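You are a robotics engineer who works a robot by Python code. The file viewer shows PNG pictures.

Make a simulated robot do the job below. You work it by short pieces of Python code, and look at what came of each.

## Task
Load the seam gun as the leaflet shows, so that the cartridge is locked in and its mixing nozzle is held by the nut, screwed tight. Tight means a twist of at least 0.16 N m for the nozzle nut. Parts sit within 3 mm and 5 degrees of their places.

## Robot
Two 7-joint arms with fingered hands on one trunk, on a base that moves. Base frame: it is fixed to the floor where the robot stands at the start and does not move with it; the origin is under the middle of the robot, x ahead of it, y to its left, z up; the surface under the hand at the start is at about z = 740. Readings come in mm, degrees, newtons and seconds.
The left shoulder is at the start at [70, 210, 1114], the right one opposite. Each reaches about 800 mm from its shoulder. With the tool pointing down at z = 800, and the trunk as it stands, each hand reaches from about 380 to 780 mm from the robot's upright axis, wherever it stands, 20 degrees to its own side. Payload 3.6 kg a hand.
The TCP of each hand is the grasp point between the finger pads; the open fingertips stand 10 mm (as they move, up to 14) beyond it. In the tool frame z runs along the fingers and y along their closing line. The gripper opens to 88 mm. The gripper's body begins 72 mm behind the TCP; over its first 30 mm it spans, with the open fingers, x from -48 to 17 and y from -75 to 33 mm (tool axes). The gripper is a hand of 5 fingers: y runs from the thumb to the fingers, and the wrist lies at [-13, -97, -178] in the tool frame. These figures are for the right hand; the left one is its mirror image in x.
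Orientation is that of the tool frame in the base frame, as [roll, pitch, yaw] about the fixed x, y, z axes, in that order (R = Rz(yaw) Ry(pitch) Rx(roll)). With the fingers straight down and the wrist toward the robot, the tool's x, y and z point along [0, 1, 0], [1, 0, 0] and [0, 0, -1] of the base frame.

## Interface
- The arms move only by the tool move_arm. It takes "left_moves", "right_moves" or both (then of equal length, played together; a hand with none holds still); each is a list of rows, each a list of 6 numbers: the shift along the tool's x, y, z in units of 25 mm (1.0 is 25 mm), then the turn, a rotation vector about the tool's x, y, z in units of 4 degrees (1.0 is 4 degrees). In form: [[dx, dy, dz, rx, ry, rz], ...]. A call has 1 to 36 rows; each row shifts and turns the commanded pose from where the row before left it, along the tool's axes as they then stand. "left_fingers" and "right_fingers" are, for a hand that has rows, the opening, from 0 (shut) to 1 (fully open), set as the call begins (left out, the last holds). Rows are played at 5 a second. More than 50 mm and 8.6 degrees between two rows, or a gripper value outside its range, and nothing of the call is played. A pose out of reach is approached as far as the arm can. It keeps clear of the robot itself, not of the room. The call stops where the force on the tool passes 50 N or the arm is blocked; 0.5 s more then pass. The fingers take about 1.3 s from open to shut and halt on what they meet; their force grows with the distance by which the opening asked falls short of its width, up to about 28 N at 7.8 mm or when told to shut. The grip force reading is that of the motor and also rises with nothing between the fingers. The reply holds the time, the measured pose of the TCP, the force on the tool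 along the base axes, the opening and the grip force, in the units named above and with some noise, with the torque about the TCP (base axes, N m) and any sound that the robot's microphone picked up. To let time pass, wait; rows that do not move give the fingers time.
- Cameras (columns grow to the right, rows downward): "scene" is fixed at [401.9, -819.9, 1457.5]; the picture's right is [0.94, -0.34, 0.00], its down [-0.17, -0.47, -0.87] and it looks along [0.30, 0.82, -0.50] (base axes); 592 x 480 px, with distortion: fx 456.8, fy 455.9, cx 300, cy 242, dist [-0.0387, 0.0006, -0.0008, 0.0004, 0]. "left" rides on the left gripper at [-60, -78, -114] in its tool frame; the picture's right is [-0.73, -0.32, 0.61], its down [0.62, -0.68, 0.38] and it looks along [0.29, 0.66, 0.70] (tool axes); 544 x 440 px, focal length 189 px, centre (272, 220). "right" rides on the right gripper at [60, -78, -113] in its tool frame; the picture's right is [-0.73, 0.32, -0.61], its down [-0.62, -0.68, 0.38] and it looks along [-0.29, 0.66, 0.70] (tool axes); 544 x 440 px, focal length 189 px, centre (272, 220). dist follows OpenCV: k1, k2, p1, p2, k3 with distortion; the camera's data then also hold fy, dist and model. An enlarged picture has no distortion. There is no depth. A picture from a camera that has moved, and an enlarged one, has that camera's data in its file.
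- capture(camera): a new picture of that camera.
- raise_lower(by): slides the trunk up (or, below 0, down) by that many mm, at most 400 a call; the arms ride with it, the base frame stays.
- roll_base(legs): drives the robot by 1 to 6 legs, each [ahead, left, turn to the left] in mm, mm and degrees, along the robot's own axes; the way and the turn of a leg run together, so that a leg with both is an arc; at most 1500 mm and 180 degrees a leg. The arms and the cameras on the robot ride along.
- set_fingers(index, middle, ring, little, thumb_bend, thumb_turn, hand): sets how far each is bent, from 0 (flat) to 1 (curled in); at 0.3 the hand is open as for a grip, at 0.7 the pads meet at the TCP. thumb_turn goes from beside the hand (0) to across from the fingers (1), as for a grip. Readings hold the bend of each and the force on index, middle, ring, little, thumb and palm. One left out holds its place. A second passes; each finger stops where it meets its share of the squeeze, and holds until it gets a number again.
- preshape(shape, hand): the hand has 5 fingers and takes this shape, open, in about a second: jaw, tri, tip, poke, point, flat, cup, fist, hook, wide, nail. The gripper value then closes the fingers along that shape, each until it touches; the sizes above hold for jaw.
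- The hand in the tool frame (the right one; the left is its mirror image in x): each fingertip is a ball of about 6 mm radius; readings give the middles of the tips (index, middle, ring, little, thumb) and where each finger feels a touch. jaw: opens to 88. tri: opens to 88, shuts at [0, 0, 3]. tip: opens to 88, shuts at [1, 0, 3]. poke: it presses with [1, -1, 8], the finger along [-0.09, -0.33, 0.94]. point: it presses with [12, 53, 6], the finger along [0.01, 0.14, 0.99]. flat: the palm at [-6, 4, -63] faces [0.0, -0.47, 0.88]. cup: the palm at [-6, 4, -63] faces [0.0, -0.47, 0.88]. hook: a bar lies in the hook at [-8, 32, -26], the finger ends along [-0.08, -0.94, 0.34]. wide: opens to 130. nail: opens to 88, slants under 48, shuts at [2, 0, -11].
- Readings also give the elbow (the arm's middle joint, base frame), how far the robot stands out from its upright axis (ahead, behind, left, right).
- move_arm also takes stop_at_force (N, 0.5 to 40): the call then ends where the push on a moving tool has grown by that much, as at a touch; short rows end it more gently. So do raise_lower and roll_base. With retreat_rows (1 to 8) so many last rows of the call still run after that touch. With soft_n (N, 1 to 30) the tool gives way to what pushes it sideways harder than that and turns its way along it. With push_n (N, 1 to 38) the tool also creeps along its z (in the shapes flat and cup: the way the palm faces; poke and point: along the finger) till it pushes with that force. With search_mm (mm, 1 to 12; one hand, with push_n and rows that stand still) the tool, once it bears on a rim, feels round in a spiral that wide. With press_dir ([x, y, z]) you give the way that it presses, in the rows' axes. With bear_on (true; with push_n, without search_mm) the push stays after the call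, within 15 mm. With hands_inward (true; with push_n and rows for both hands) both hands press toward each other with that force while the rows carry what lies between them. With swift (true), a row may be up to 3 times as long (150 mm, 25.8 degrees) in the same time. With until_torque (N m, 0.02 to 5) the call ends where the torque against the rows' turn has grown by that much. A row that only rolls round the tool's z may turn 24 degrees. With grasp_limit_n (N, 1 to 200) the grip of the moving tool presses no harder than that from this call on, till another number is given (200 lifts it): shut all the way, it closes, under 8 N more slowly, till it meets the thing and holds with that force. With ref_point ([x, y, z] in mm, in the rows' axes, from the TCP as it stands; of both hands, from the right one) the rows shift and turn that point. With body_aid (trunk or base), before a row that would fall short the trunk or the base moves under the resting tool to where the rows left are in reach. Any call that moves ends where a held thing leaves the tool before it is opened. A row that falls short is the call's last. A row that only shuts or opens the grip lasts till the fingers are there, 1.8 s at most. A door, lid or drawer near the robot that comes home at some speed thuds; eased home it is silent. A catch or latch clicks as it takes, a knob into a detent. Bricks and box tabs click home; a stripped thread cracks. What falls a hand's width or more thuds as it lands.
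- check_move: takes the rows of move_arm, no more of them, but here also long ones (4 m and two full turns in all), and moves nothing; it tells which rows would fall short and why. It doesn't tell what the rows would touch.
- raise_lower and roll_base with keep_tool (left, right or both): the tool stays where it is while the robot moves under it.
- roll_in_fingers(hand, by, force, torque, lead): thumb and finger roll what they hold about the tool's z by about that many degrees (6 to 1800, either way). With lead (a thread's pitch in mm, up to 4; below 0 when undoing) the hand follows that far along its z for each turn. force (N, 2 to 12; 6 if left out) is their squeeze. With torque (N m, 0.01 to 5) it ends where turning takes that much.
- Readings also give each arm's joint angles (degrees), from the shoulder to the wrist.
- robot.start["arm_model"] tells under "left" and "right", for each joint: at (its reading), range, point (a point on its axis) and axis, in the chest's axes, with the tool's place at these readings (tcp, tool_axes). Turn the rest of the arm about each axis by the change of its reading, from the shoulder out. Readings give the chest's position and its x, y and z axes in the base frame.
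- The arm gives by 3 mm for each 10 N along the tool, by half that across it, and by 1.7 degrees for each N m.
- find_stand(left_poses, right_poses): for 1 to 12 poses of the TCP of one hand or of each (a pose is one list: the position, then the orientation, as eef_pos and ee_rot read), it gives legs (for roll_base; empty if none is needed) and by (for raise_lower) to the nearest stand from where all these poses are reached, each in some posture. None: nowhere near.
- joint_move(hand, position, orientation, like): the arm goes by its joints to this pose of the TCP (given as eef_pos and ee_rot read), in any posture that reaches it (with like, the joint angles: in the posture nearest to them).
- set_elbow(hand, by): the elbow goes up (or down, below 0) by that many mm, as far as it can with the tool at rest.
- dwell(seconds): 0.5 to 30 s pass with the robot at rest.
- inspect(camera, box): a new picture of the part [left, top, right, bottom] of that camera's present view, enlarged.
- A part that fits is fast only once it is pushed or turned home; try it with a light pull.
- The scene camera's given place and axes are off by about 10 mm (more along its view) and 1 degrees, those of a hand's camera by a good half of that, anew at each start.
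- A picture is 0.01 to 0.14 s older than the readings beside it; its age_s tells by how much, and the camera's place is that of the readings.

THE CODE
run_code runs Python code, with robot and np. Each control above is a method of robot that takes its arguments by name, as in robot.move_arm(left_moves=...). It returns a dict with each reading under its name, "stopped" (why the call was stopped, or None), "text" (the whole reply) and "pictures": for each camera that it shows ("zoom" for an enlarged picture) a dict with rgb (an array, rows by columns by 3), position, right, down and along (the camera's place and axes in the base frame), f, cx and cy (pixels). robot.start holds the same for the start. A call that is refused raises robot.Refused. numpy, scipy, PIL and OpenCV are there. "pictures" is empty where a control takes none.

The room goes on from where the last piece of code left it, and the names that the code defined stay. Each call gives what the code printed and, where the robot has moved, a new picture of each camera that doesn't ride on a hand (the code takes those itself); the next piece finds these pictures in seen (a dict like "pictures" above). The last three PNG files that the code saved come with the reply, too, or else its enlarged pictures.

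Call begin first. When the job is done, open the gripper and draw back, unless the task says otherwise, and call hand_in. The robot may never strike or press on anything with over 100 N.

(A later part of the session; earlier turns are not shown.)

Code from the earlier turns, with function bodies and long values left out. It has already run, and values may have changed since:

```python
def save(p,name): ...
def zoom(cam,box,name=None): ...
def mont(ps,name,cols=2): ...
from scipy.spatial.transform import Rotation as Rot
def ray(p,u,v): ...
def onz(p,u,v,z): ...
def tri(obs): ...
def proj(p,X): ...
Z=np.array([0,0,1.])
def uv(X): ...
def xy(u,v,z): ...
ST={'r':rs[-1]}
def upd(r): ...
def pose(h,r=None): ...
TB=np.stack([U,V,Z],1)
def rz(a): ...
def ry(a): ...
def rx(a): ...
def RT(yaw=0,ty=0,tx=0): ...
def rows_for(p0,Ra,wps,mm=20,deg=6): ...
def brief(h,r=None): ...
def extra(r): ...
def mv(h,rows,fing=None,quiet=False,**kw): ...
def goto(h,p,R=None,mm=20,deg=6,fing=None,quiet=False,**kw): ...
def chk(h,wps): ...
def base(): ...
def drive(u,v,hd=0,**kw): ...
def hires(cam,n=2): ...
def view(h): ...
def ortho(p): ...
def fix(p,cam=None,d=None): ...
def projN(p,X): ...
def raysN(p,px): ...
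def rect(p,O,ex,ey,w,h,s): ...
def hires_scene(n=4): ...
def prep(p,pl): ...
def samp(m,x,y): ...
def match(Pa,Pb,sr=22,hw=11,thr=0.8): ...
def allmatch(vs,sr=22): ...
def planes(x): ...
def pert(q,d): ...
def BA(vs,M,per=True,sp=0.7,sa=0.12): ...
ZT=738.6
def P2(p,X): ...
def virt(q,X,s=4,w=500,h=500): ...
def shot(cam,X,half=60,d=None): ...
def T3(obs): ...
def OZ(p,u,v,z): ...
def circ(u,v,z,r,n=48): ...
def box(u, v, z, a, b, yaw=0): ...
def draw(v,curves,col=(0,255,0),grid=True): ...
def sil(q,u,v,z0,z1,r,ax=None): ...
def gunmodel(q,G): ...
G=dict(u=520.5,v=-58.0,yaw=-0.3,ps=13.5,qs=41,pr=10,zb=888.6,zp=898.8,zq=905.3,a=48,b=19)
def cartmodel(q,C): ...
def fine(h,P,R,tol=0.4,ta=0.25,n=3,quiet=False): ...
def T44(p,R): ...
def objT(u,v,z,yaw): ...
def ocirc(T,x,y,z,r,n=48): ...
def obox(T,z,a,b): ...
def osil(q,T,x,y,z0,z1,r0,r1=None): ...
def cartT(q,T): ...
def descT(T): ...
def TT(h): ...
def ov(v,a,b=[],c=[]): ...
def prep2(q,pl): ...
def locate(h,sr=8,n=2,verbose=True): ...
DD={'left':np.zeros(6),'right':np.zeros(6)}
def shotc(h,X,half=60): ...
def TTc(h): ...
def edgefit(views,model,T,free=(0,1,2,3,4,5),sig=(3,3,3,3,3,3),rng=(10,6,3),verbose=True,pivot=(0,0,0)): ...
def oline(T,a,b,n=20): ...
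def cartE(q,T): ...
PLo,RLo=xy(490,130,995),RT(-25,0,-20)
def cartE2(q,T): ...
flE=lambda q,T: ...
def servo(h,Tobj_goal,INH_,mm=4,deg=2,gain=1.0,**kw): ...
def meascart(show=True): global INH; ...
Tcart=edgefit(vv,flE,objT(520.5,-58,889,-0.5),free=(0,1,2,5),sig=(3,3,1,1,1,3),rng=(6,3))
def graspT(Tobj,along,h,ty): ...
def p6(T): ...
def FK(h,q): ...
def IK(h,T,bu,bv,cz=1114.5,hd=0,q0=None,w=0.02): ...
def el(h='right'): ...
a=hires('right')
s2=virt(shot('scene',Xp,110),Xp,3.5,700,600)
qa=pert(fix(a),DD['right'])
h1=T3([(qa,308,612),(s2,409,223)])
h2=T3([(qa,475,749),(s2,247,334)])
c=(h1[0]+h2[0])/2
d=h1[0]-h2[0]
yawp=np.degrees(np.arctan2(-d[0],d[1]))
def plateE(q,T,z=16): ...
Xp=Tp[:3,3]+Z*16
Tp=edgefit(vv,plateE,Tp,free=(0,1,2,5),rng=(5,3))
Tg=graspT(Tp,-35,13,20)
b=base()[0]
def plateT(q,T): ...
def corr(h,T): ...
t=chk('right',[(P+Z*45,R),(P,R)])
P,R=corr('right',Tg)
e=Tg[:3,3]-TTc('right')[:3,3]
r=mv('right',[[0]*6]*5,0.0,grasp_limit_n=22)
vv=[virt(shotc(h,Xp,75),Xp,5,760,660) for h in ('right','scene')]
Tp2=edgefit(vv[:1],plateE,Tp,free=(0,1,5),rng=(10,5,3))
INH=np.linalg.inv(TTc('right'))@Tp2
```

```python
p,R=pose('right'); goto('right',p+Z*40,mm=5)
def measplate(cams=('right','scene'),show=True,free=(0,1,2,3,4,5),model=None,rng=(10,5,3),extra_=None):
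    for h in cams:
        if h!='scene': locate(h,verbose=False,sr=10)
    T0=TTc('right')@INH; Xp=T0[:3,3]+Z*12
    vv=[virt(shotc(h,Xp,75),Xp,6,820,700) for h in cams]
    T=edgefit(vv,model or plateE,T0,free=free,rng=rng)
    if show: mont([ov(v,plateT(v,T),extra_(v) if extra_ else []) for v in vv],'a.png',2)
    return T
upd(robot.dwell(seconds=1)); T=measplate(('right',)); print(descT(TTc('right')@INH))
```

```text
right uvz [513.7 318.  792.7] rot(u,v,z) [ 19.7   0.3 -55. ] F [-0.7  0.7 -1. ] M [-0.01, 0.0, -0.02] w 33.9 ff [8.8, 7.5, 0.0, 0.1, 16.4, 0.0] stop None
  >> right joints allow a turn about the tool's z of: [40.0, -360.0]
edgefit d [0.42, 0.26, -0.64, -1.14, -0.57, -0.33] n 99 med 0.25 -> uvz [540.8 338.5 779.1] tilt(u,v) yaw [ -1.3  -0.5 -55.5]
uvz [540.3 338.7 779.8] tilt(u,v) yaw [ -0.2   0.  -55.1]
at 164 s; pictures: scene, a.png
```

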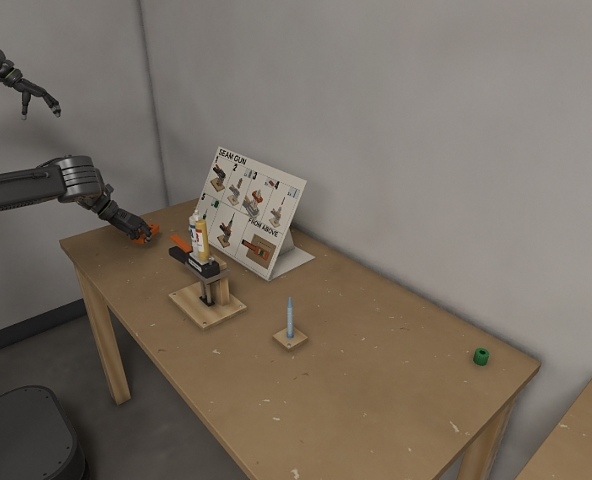

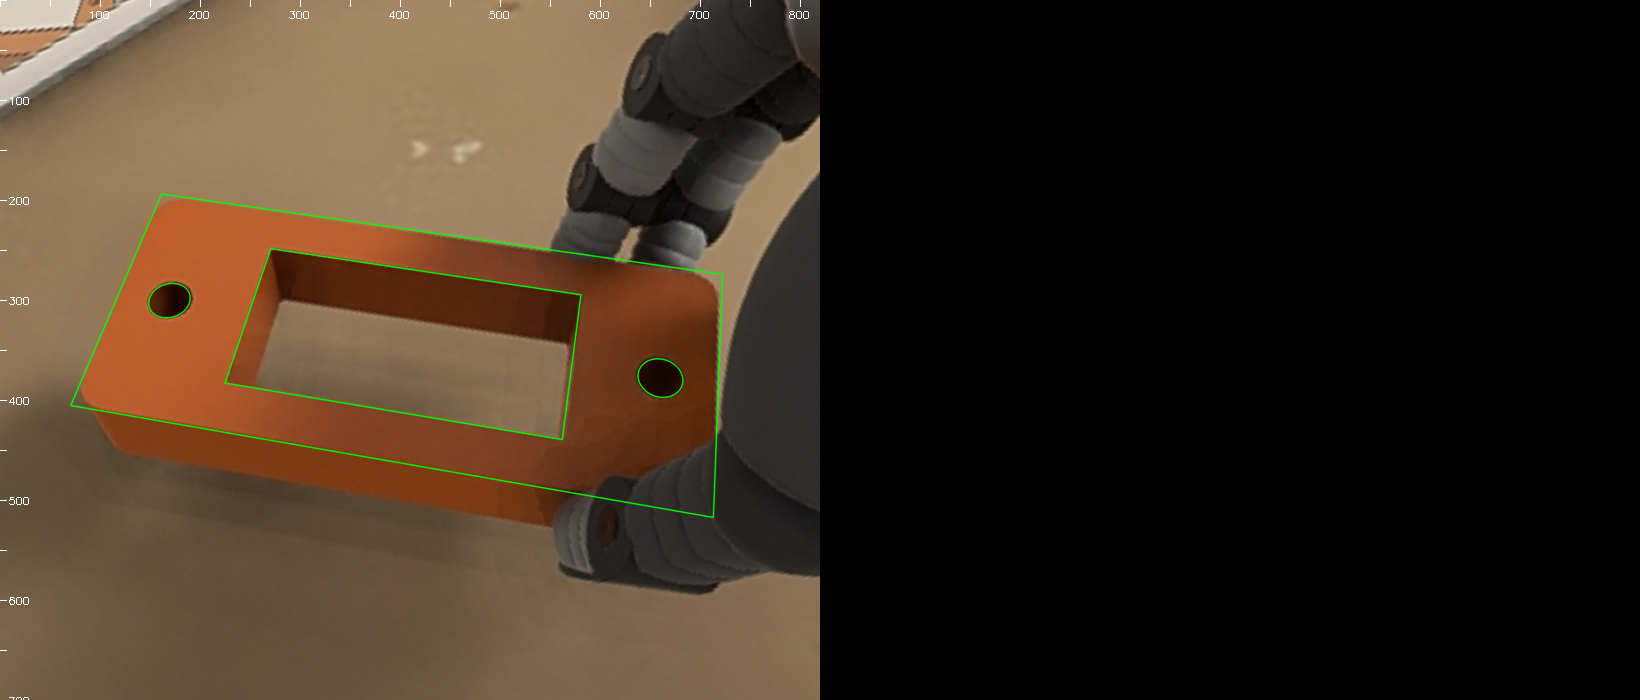

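```python
INH=np.linalg.inv(TTc('right'))@T
wp=[(xy(513,318,900),RT(-50,20)),(xy(480,200,1090),RT(0,20))]
t=chk('right',wp); print(t)
if t.startswith('every'):
    goto('right',*wp[0],mm=15,deg=4); el(); goto('right',*wp[1],mm=15,deg=4); el()
    T=measplate(('right',)); print(descT(TTc('right')@INH))
```

```text
every row is in reach
right fingertips at the last pose, as now bent (base frame): [[398.0, 371.0, 1088.0], [403.0, 357.0, 1084.0], [388.0, 317.0, 1134.0], [392.0, 307.0, 1135.0], [353.0, 346.0, 1088.0]]
right uvz [512.  316.6 899.4] rot(u,v,z) [ 20.    0.3 -49.8] F [-0.  -0.4  0.8] M [-0.04, -0.01, 0.02] w 34.1 ff [8.8, 7.6, 0.1, 0.2, 16.3, 0.0] stop None
  >> right joints allow a turn about the tool's z of: [80.0, -230.0]
   elbow [ 306.    89.7 1190.2] [106.5, 12.7, -119.4, 97.4, 63.0, -77.9, 148.2]
right uvz [ 479.9  199.7 1090.7] rot(u,v,z) [19.9 -0.4 -0. ] F [ 0.4  0.  -0.8] M [0.0, 0.0, 0.0] w 33.6 ff [8.3, 8.1, 0.0, 0.1, 16.5, 0.0] stop None
  >> right joints allow a turn about the tool's z of: [80.0, -100.0]
   elbow [ 180.7  -84.7 1238.1] [130.3, 50.9, -114.8, 108.7, 92.4, -54.0, 66.9]
edgefit d [-1.14, 0.39, -0.51, -2.29, -0.38, 0.46] n 106 med 0.27 -> uvz [ 477.6  234.8 1075.6] tilt(u,v) yaw [-3.3 -1.6 -0. ]
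uvz [ 478.7  234.4 1076.2] tilt(u,v) yaw [-1.  -1.2 -0.5]
at 170 s; pictures: scene, a.png
```

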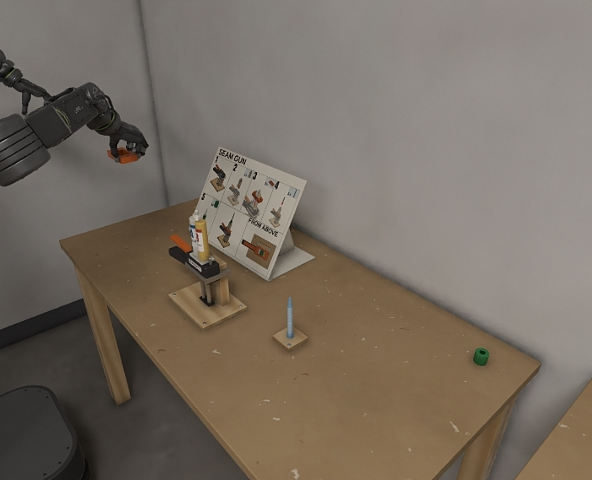

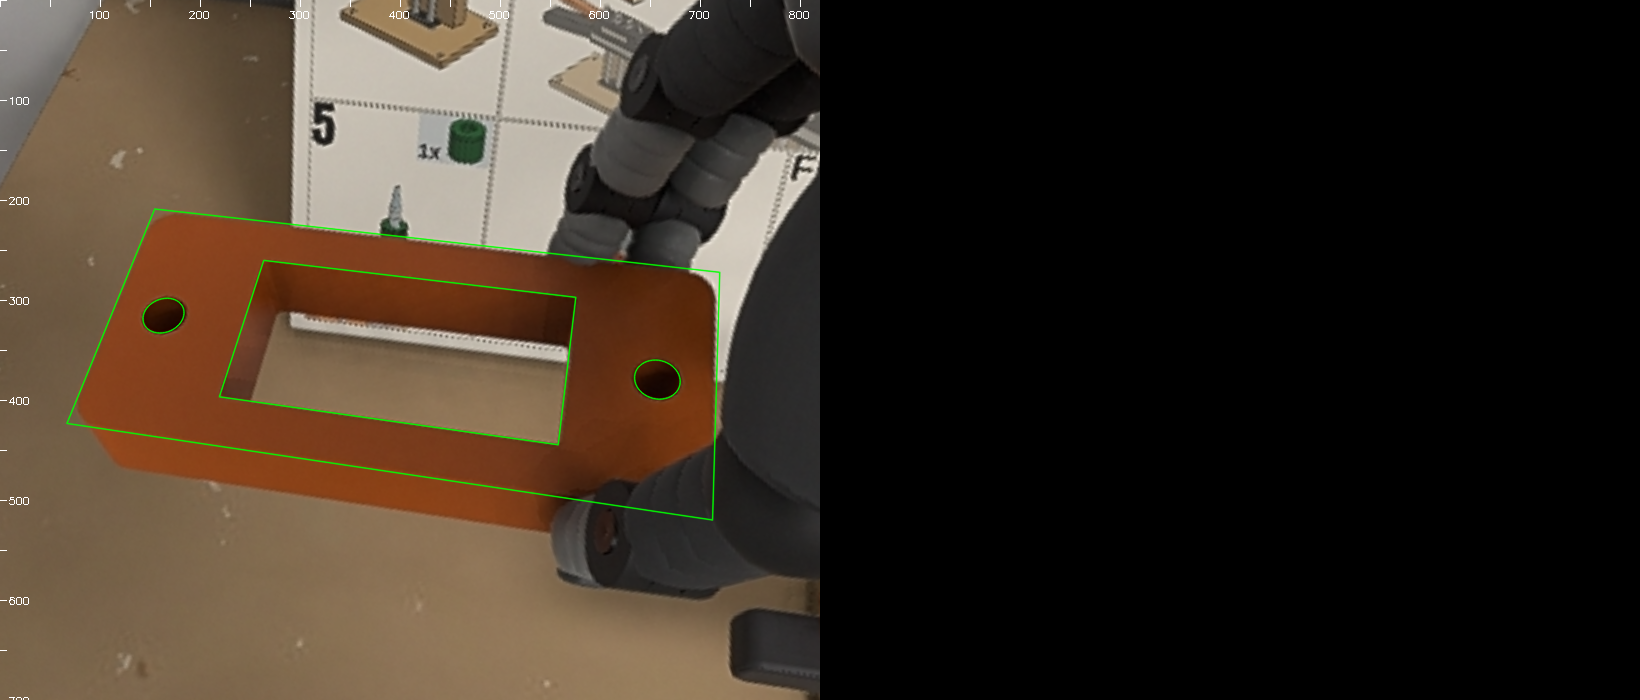

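```python
INH=np.linalg.inv(TTc('right'))@T
print(ST['r']['right_gripper_force'],ST['r']['right_fingertips'])
r=mv('right',[[0]*6]*2,0.0,grasp_limit_n=28); print(r['right_gripper_force'],r['right_fingertips'])
T=measplate(('right',),show=False); INH=np.linalg.inv(TTc('right'))@T
r=drive(0,30); brief('right'); brief('left')
T=measplate(('right',)); print(descT(TTc('right')@INH)); INH=np.linalg.inv(TTc('right'))@T
print(chk('left',[(PLo+Z*30,RLo)]))
```

```text
15.2 [[7.7, 24.5, 3.5], [-6.0, 23.8, 2.8], [-21.4, -4.3, -54.7], [-31.0, -3.4, -59.5], [0.0, -27.4, 3.5]]
right uvz [ 479.9  199.9 1090.5] rot(u,v,z) [19.9 -0.4 -0.1] F [ 0.6  0.3 -0.2] M [-0.07, 0.02, 0.03] w 33.6 ff [10.3, 9.3, 0.1, 0.0, 19.7, 0.1] stop None
  >> right joints allow a turn about the tool's z of: [80.0, -100.0]
19.7 [[7.9, 23.1, 3.5], [-7.1, 22.9, 3.5], [-21.4, -4.3, -54.7], [-31.0, -3.4, -59.5], [0.8, -26.3, 3.1]]
edgefit d [0.72, 0.26, -0.04, -0.04, 0.42, -1.18] n 106 med 0.28 -> uvz [ 478.4  235.4 1075.3] tilt(u,v) yaw [-3.3 -1.2 -1.3]
base (array([-1.5, 21.2]), 0.1999999999999993) None
right uvz [ 542.9 -119.2 1090.3] rot(u,v,z) [20.1 -0.2  0.2] F [ 0.3 -1.2  0.1] M [0.02, -0.02, 0.0] w 33.7 ff [10.1, 9.5, 0.1, 0.0, 19.5, 0.0] stop None
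left uvz [ 469.5  389.4 1112.3] rot(u,v,z) [  0.1   0.1 -20.2] F [-0.5 -0.5  0.1] M [0.03, 0.01, -0.01] w 87.5 ff [0.0, 0.0, 0.1, 0.0, 0.0, 0.0] stop None
edgefit d [-9.16, -1.91, 8.75, -4.83, 9.0, -2.98] n 54 med 0.4 -> uvz [ 531.5  -84.  1085.1] tilt(u,v) yaw [-8.3  7.7 -4.8]
uvz [ 540.9  -82.7 1076.4] tilt(u,v) yaw [-3.3 -1.  -0.9]
every row is in reach
left fingertips at the last pose, as now bent (base frame): [[457.0, 289.0, 1040.0], [459.0, 303.0, 1039.0], [459.0, 317.0, 1042.0], [453.0, 331.0, 1056.0], [364.0, 301.0, 1006.0]]
at 173 s; pictures: scene, a.png
```

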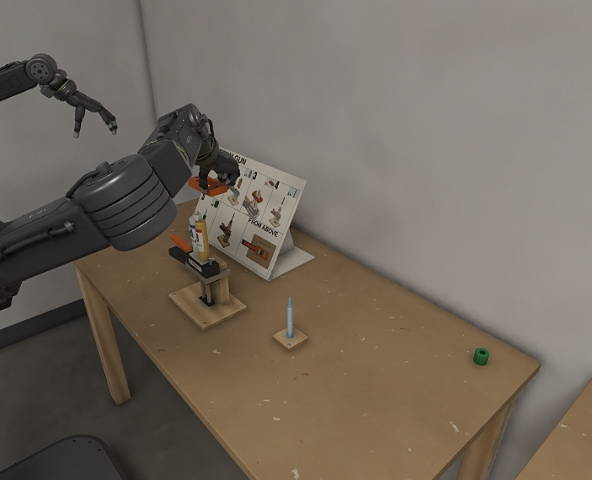

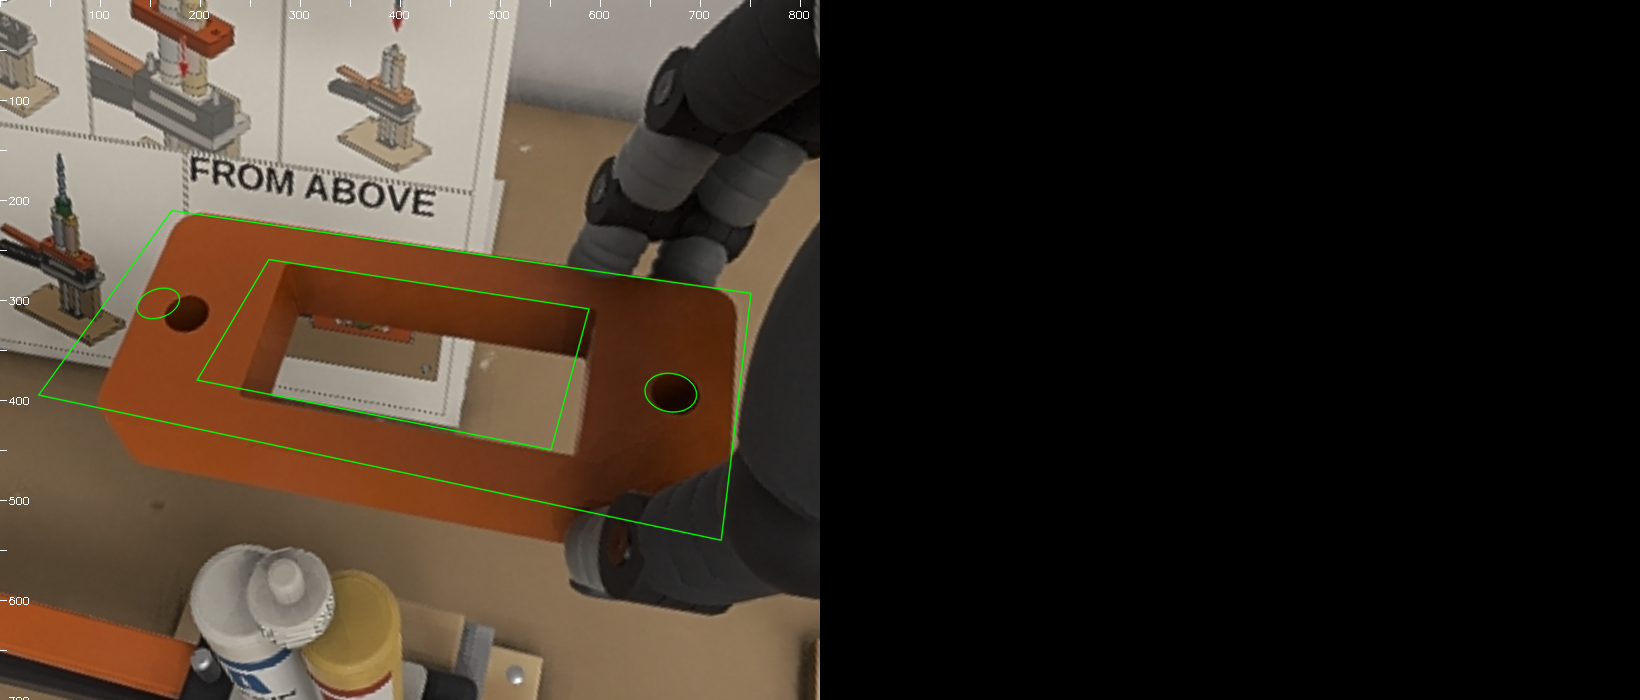

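```python
def mkT(u,v,z,e): return T44(xy(u,v,z),TB@Rot.from_euler('xyz',e,degrees=True).as_matrix())
INH=np.linalg.inv(TTc('right'))@mkT(540.9,-82.7,1076.4,[-3.3,-1,-0.9])
goto('left',xy(480,150,1050),RLo,mm=40,deg=7)
upd(robot.dwell(seconds=0.5)); brief('right')
T=measplate(('right','left')); print(descT(TTc('right')@INH))
```

```text
left uvz [ 479.   153.9 1050.3] rot(u,v,z) [  0.1 -20.1 -25.2] F [-0.7 -0.9  0.4] M [0.01, -0.03, 0.02] w 87.6 ff [0.0, 0.0, 0.0, 0.0, 0.0, 0.0] stop None
  >> left joints allow a turn about the tool's z of: [20.0, -60.0]
right uvz [ 542.  -118.3 1090.3] rot(u,v,z) [19.9 -0.4  0.1] F [ 0.9 -0.2 -0.9] M [-0.01, 0.03, 0.01] w 33.7 ff [10.6, 8.8, 0.0, 0.1, 19.6, 0.1] stop None
edgefit d [-0.94, -0.99, -0.67, 1.06, 1.39, 1.06] n 210 med 0.54 -> uvz [ 539.8  -82.9 1074.8] tilt(u,v) yaw [-2.4  0.2 -0.1]
uvz [ 540.7  -81.9 1075.4] tilt(u,v) yaw [-3.4 -1.3 -1.1]
at 176 s; pictures: scene, a.png
```

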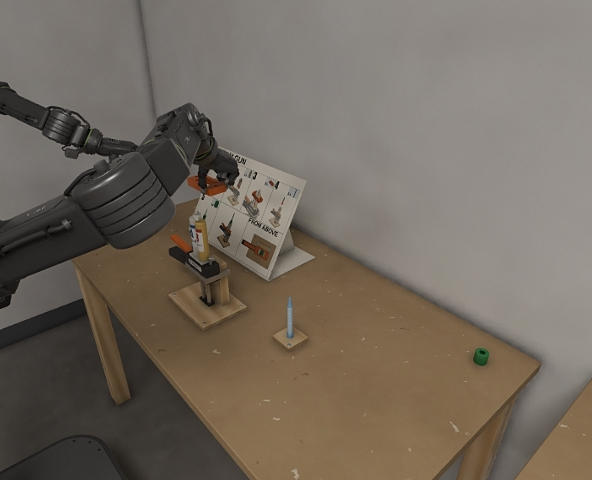

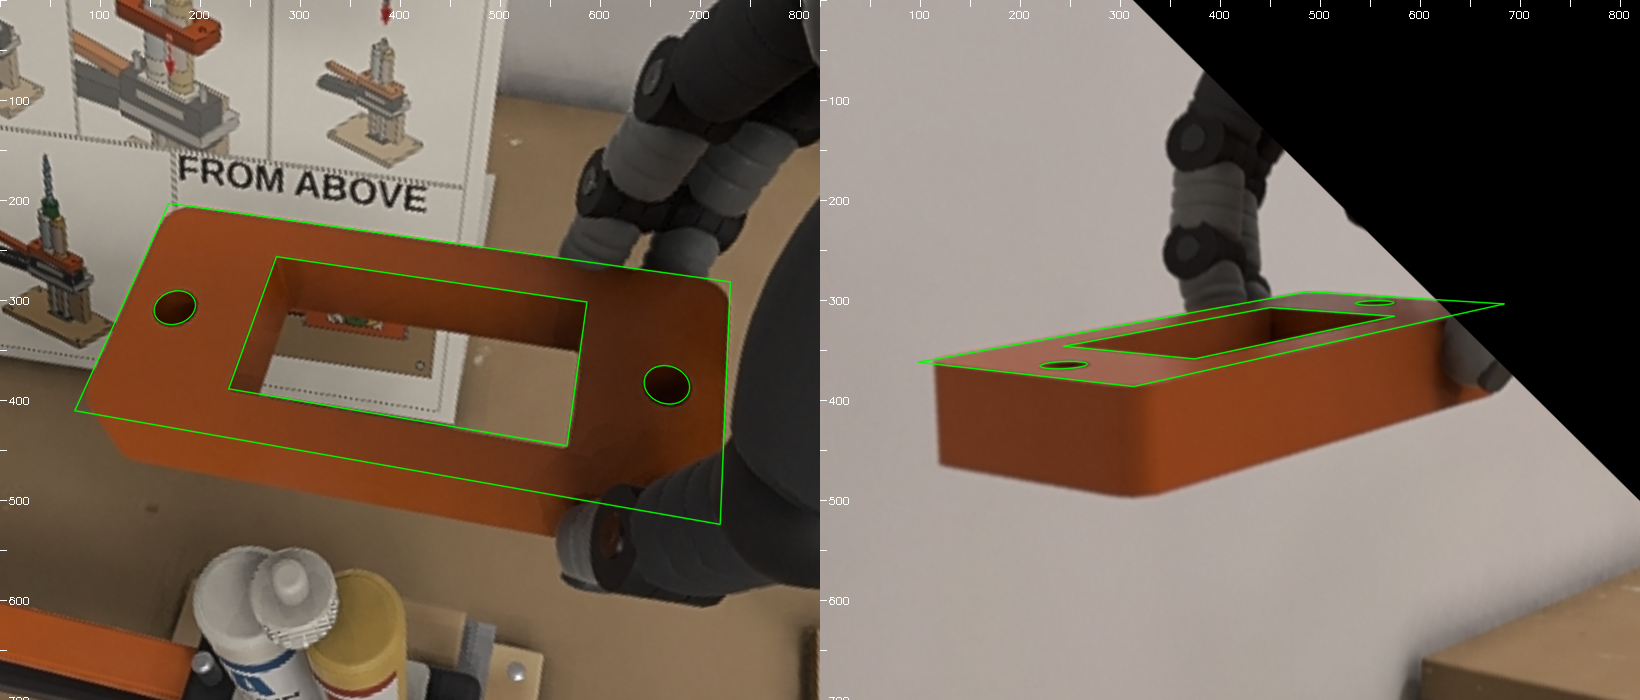

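```python
INH=np.linalg.inv(TTc('right'))@T
r=servo('right',objT(520.5,-58.3,1030,-0.7),INH,mm=8)
r=servo('right',objT(520.5,-58.3,999,-0.7),INH,mm=4,stop_at_force=3)
upd(robot.dwell(seconds=0.5))
T=measplate(('right','left'),extra_=lambda v:cartT(v,Tcart)); INH=np.linalg.inv(TTc('right'))@T
```

```text
obj uvz [ 519.8  -57.4 1030.6] tilt(u,v) yaw [ 0.  -0.1 -0.6] F [ 0.1 -0.1 -0.5]
obj uvz [520.2 -58.1 998.5] tilt(u,v) yaw [ 0.  -0.1 -0.6] F [ 0.2  0.3 -0.3]
edgefit d [0.59, -0.95, -0.26, -0.44, -0.6, 0.37] n 212 med 0.51 -> uvz [520.4 -58.4 998.2] tilt(u,v) yaw [-0.4 -0.6 -0.1]
at 181 s; pictures: scene, a.png
```

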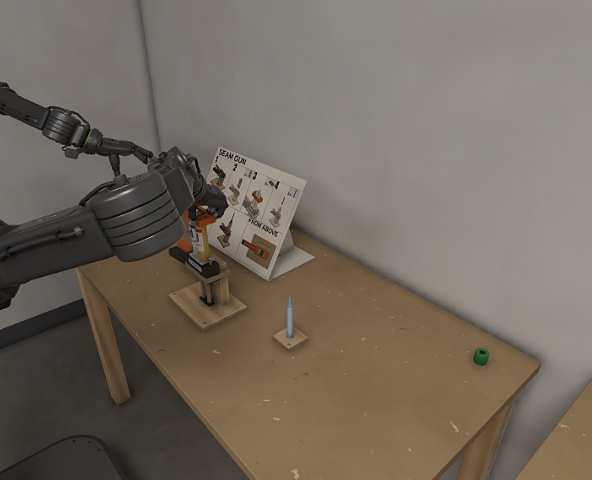

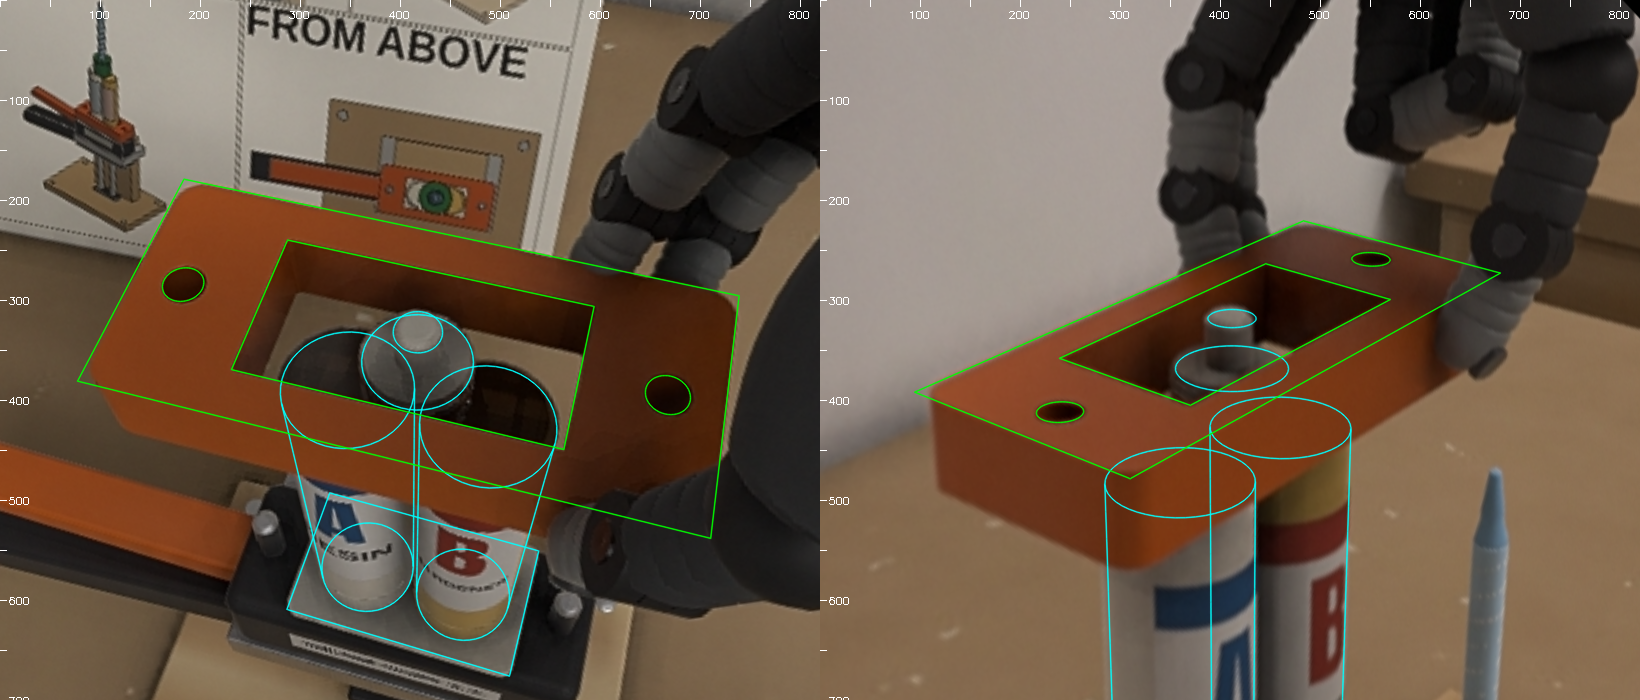

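```python
for z in (985,965,945):
    r=servo('right',objT(520.6,-58.3,z,-0.6),INH,mm=2.5,stop_at_force=3,gain=1.0)
    if r['stopped']: break
upd(robot.dwell(seconds=0.5)); brief('right')
def plateE2(q,T,z=16):
    c=np.linalg.inv(T)@np.append(q['position'],1); sx,sy=np.sign(c[0]),np.sign(c[1])
    cs=[ocirc(T,0,sy*41,z,3.5,24),oline(T,[sx*13.6,-26,z],[sx*13.6,26,z]),oline(T,[sx*22,-20,0],[sx*22,44,0]),oline(T,[sx*22,-20,z],[sx*22,44,z]),oline(T,[-17,50,z],[17,50,z],14)]
    if sy<0 or abs(c[1])<60: cs+=[ocirc(T,0,-sy*41,z,3.5,24)]
    else: cs+=[oline(T,[-17,50,0],[17,50,0],14),oline(T,[-12,27,z],[12,27,z],10)]
    return cs
T=measplate(('right','left'),model=plateE2,extra_=lambda v:cartT(v,Tcart))
```

```text
obj uvz [519.9 -57.6 984.5] tilt(u,v) yaw [ 0.1  0.3 -0.5] F [-0.   0.1 -0.5]
obj uvz [521.7 -58.3 964.3] tilt(u,v) yaw [-0.3 -0.1 -1. ] F [-0.3  0.3 -0.2]
obj uvz [520.  -58.3 946.4] tilt(u,v) yaw [ 0.1 -0.3 -0.5] F [0.2 1.1 0.1]
right uvz [521.6 -94.2 960.2] rot(u,v,z) [22.8 -0.3 -0.7] F [0.  0.9 0.1] M [-0.02, -0.02, -0.02] w 34.1 ff [11.0, 9.4, 0.1, 0.0, 20.2, 0.0] stop None
edgefit d [-0.43, -1.11, -0.02, 0.4, -0.21, -1.15] n 244 med 0.53 -> uvz [520.3 -59.5 946.4] tilt(u,v) yaw [ 0.5 -0.5 -1.6]
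at 188 s; pictures: scene, a.png
```

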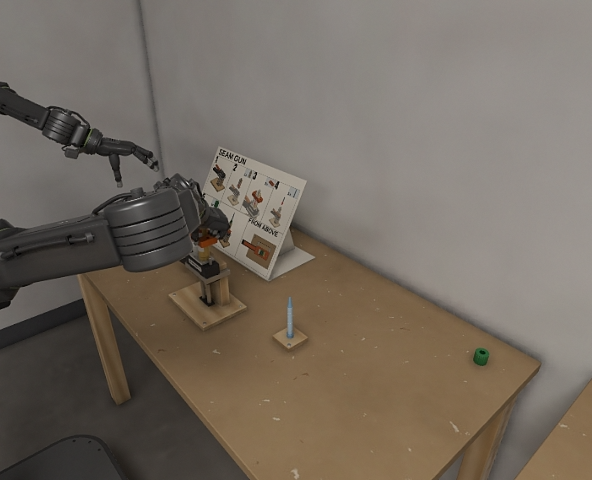

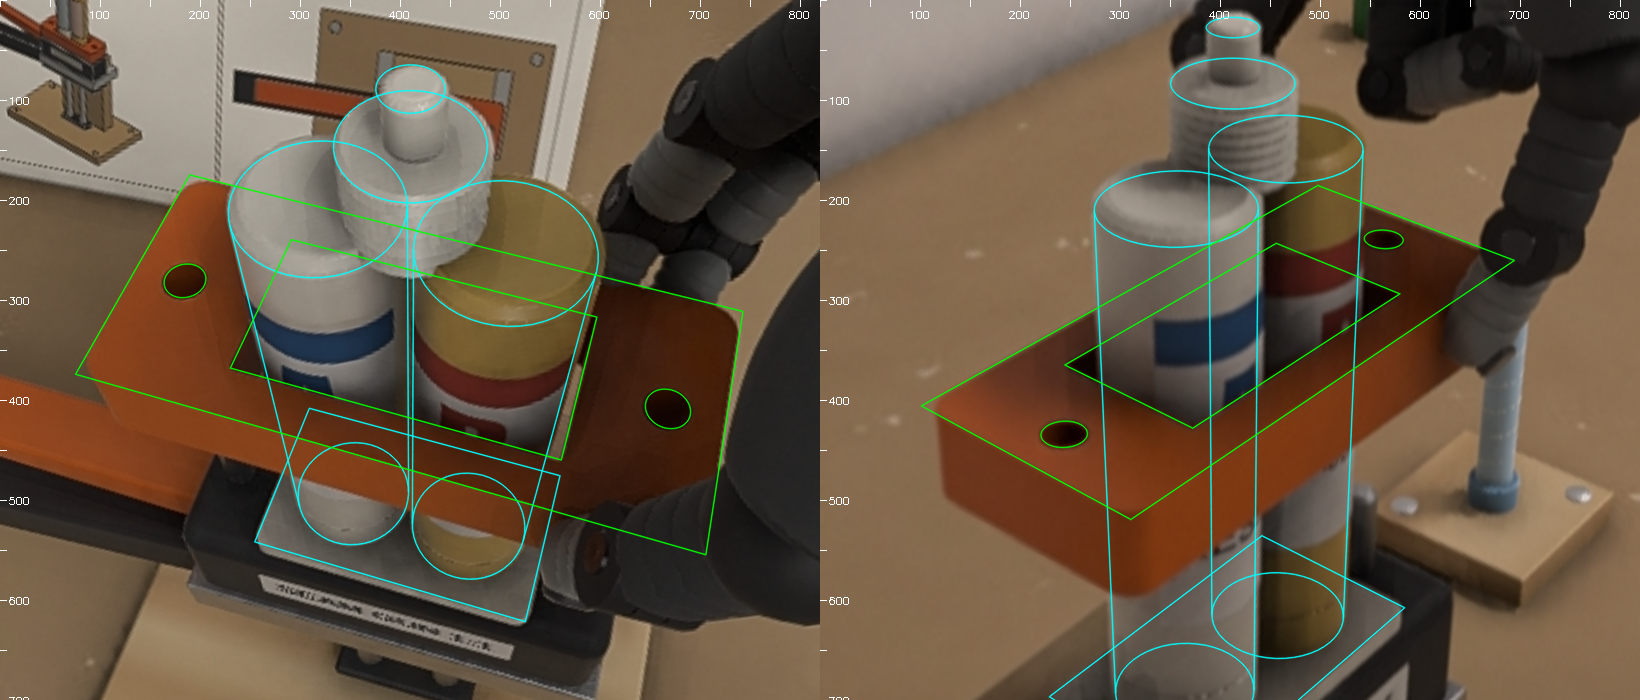

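```python
INH=np.linalg.inv(TTc('right'))@T
for z in (926,909):
    r=servo('right',objT(520.7,-57.8,z,-0.3),INH,mm=2.5,stop_at_force=3)
    if r['stopped']: break
upd(robot.dwell(seconds=0.5)); brief('right')
T=measplate(('right','left'),model=plateE2,extra_=lambda v:gunmodel(v,G))
Xv=xy(520,-90,980); save(virt(shotc('left',Xv,90),Xv,4,700,700),'b.png')
```

```text
obj uvz [520.6 -58.  926.4] tilt(u,v) yaw [ 0.4  0.5 -0.2] F [ 0.  -0.   0.1]
obj uvz [520.7 -57.9 909.8] tilt(u,v) yaw [-0.4 -0.3 -0.8] F [ 0.   0.4 -0.3]
right uvz [522.5 -92.3 924. ] rot(u,v,z) [21.9  0.   0.2] F [ 0.2 -0.1  0.8] M [0.04, 0.01, 0.02] w 34.1 ff [10.6, 9.7, 0.1, 0.1, 20.5, 0.1] stop None
edgefit d [0.84, 1.09, -0.02, -0.95, -0.1, 0.72] n 242 med 0.46 -> uvz [520.6 -57.6 908.8] tilt(u,v) yaw [-1.4 -0.3  0.1]
at 193 s; pictures: scene, a.png, b.png
```

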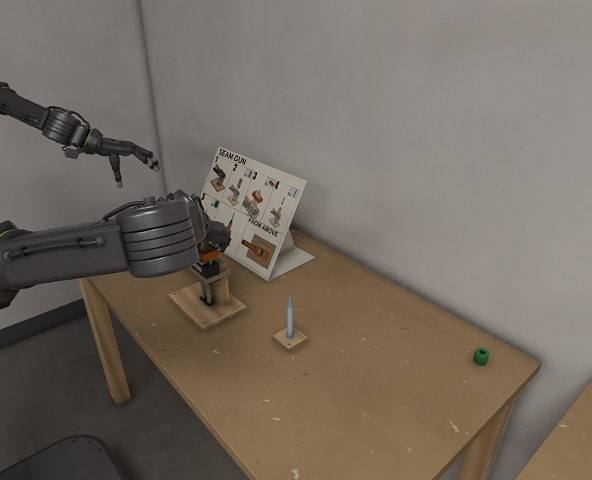

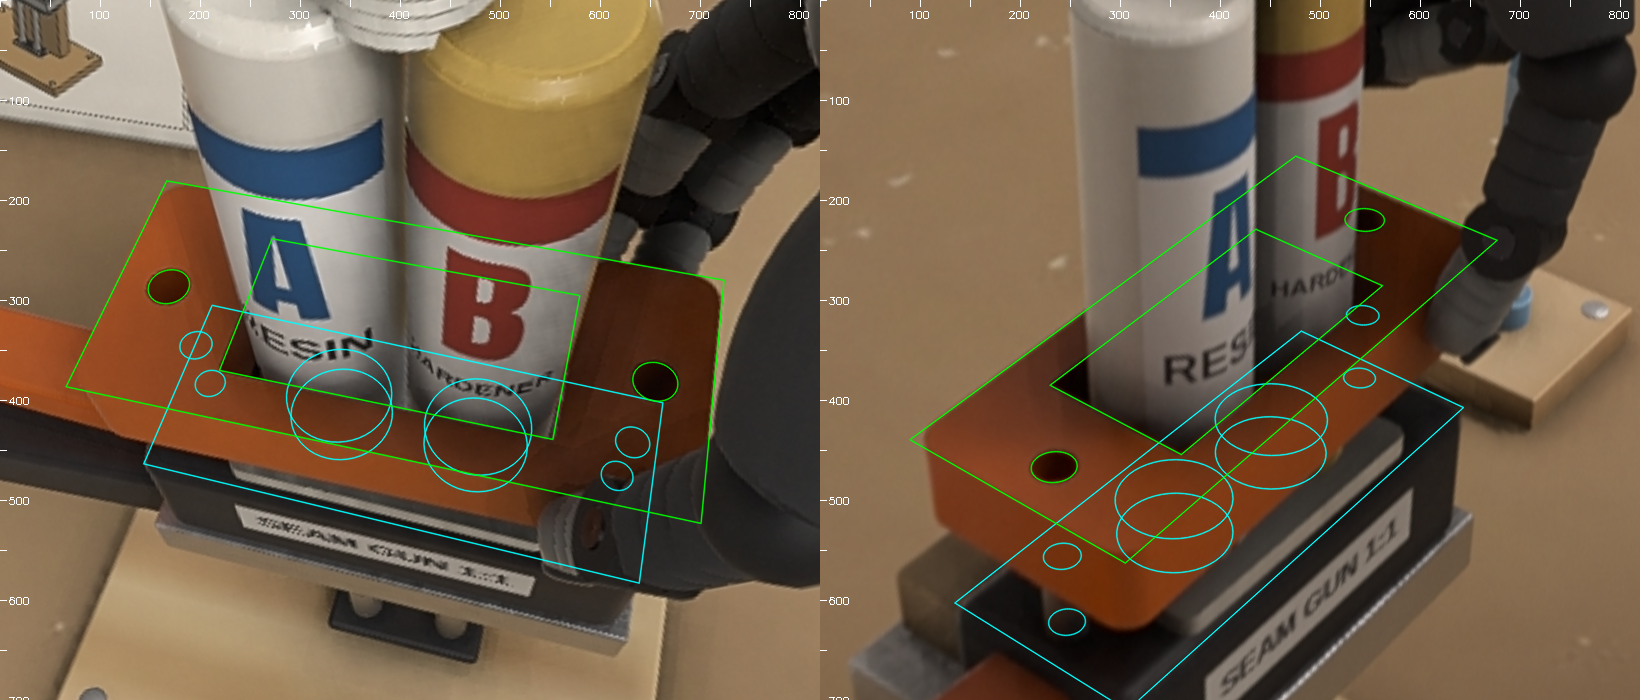

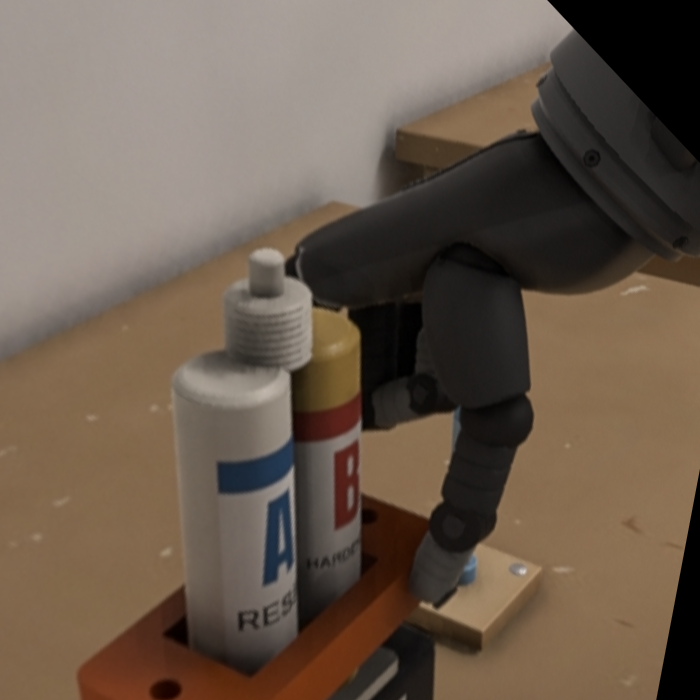

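```python
INH=np.linalg.inv(TTc('right'))@T
r=servo('right',objT(520.7,-57.8,906.5,-0.3),INH,mm=1,stop_at_force=3)
r=servo('right',objT(520.7,-57.8,888.5,-0.3),INH,mm=1,stop_at_force=4); extra(r)
upd(robot.dwell(seconds=0.5)); brief('right')
T=measplate(('right','left'),model=plateE2,extra_=lambda v:gunmodel(v,G))
```

```text
obj uvz [521.2 -58.4 906.5] tilt(u,v) yaw [ 0.1 -0.1  0. ] F [ 0.  -0.2  0.1]
STOP stopped in row 18 (right hand): the force on the tool changed by as much as was asked; the commanded pose now lies on the row's line, as far along as the tool got
obj uvz [520.6 -57.5 892. ] tilt(u,v) yaw [ 0.1 -0.  -0.3] F [-2.6 -0.5  1.4]
  >> right joints allow a turn about the tool's z of: [130.0, -30.0] | heard: snap | stopped in row 18 (right hand): the force on the tool changed by as much as was asked; the commanded pose now lies on the row's line, as far along as the tool got
right uvz [522.4 -92.4 906.2] rot(u,v,z) [23.4  0.3 -0.3] F [-2.5 -1.1  1.8] M [-0.01, 0.0, -0.07] w 30.3 ff [14.3, 12.7, 0.0, 0.1, 28.8, 0.0] stop None
edgefit d [-0.3, -0.96, -0.27, -0.06, 0.47, 0.36] n 239 med 0.45 -> uvz [520.5 -57.9 892.7] tilt(u,v) yaw [-0.   0.3 -0.2]
at 199 s; pictures: scene, a.png
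```

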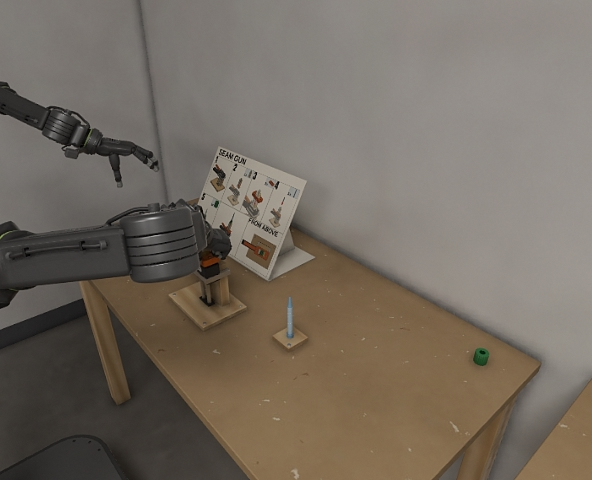

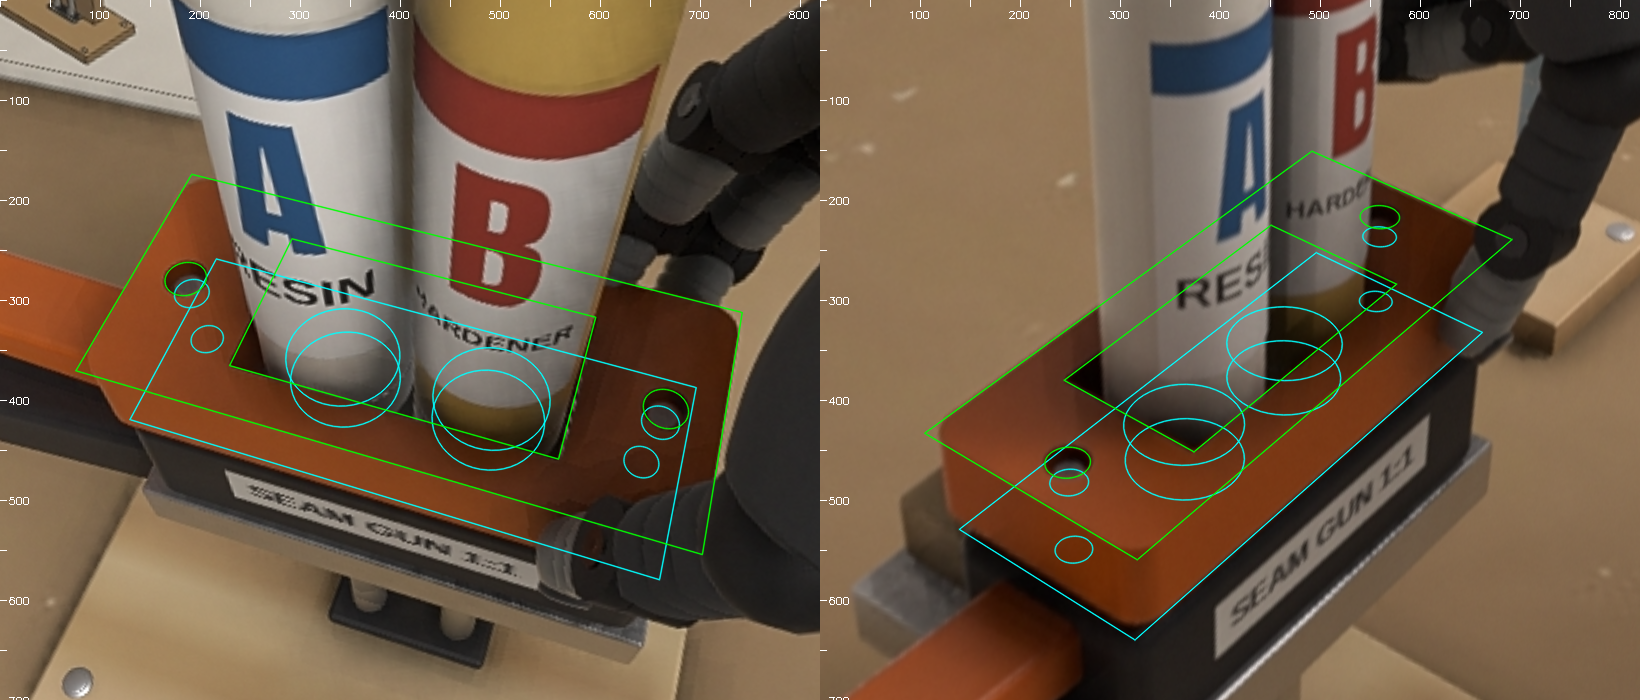

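```python
p,R=pose('right'); dn=[float(a) for a in R.T@(-Z)]
r=mv('right',[[0]*6]*12,push_n=10,press_dir=dn); print(r.get('right_mean force'))
T=measplate(('right','left'),model=plateE2,show=False)
r=goto('right',pose('right')[0]+Z*4,mm=0.7,stop_at_force=6)
r=upd(robot.dwell(seconds=0.5)); print(r['right_mean force']); brief('right')
T=measplate(('right','left'),model=plateE2,show=True)
```

```text
right uvz [521.8 -92.6 905.6] rot(u,v,z) [23.5  0.  -0.3] F [-0.9 -3.   9.1] M [0.0, 0.0, -0.03] w 30.8 ff [14.7, 13.4, 0.0, 0.0, 29.6, 0.1] stop None
  >> right joints allow a turn about the tool's z of: [130.0, -30.0]
[-0.36, -2.61, 8.55]
edgefit d [-0.3, -0.62, 0.67, -0.18, 0.6, 0.38] n 242 med 0.49 -> uvz [520.5 -57.9 892.7] tilt(u,v) yaw [ 0.1  0.3 -0.1]
right uvz [522.8 -93.1 907.3] rot(u,v,z) [23.4  0.3 -0.3] F [-2.  -0.7  2.1] M [-0.03, 0.01, -0.05] w 30.3 ff [14.4, 13.1, 0.0, 0.1, 29.0, 0.0] stop None
  >> right joints allow a turn about the tool's z of: [130.0, -30.0]
[-0.43, -2.03, 1.73]
right uvz [522.8 -93.1 907.3] rot(u,v,z) [23.4  0.3 -0.3] F [-0.4 -1.6  1.7] M [-0.01, -0.02, -0.03] w 30.3 ff [14.4, 13.3, 0.1, 0.1, 28.8, 0.0] stop None
edgefit d [-2.46, -0.08, -0.72, -0.54, 3.24, -0.3] n 157 med 0.74 -> uvz [520.  -57.9 893. ] tilt(u,v) yaw [-0.4  3.2 -0.7]
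at 204 s; pictures: scene, a.png
```

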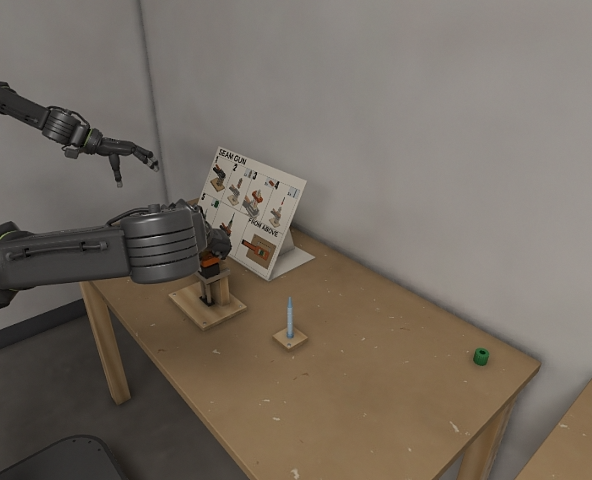

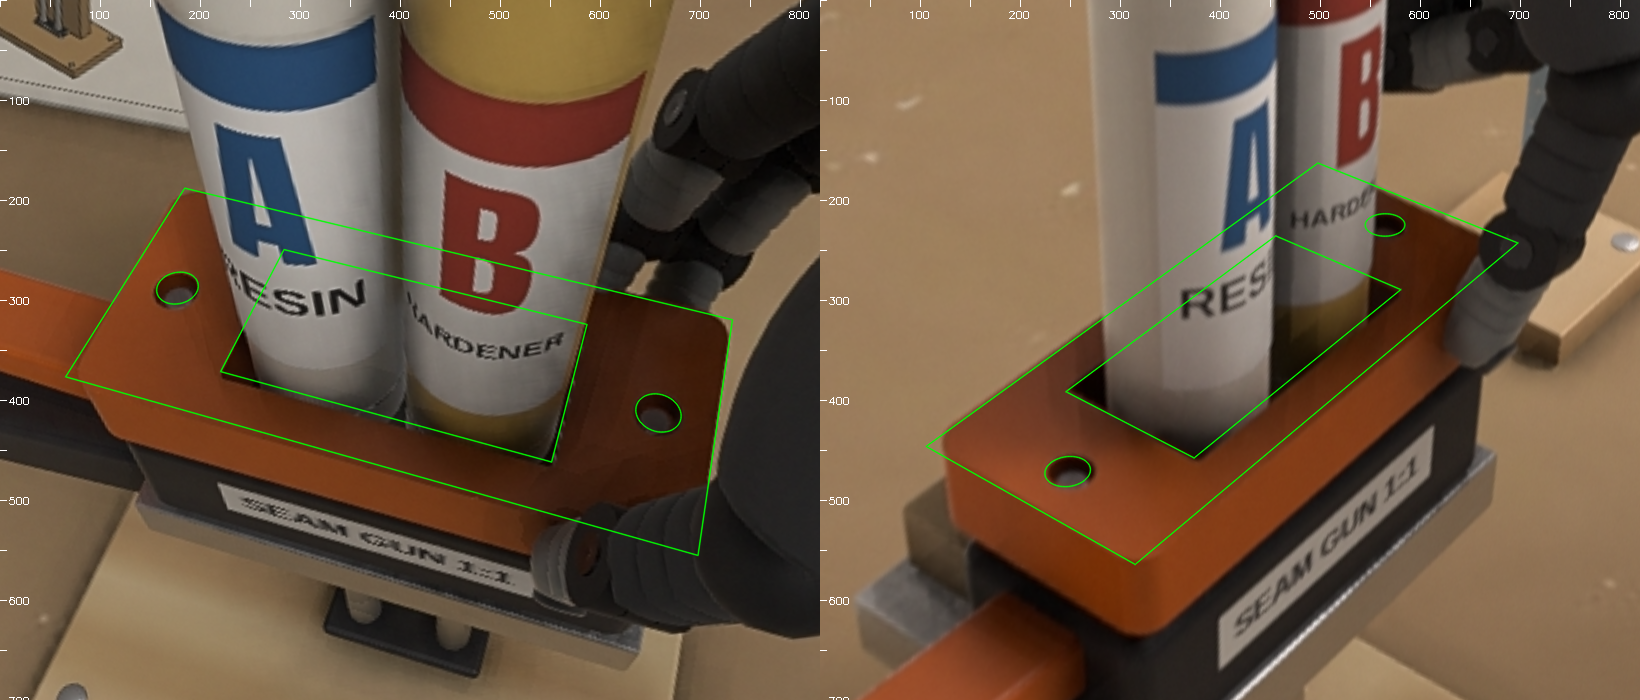

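```python
Tpl=objT(520.6,-57.8,892.8,-0.3)
r=goto('right',pose('right')[0]+Z*4,mm=0.7,stop_at_force=5.5)
r=upd(robot.dwell(seconds=0.5)); print(r['right_mean force']); brief('right')
locate('left',verbose=False); Xp=Tpl[:3,3]+Z*10
vl=virt(shotc('left',Xp,70),Xp,6,820,700); T=edgefit([vl],plateE2,Tpl,free=(2,3),rng=(10,5,3))
mont([ov(vl,plateT(vl,Tpl))],'a.png',1)
```

```text
right uvz [523.  -92.3 907.6] rot(u,v,z) [23.4  0.3 -0.3] F [-1.5 -0.7 -3.3] M [-0.02, 0.03, -0.03] w 30.3 ff [14.6, 12.6, 0.1, 0.0, 29.0, 0.1] stop stopped in row 6 (right hand): the force on the tool changed by as much as was asked; the commanded pose now lies on the row's line, as far along as the tool got
  >> right joints allow a turn about the tool's z of: [120.0, -30.0] | stopped in row 6 (right hand): the force on the tool changed by as much as was asked; the commanded pose now lies on the row's line, as far along as the tool got
[-0.61, -2.23, -2.35]
right uvz [523.  -92.3 907.6] rot(u,v,z) [23.4  0.3 -0.3] F [-1.9 -2.3 -3.8] M [-0.01, 0.01, -0.06] w 30.3 ff [14.5, 12.6, 0.0, 0.1, 29.0, 0.1] stop None
edgefit d [-0.04, 0.08] n 121 med 0.51 -> uvz [520.6 -57.8 892.8] tilt(u,v) yaw [ 0.1 -0.  -0.3]
at 206 s; pictures: scene, a.png
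```

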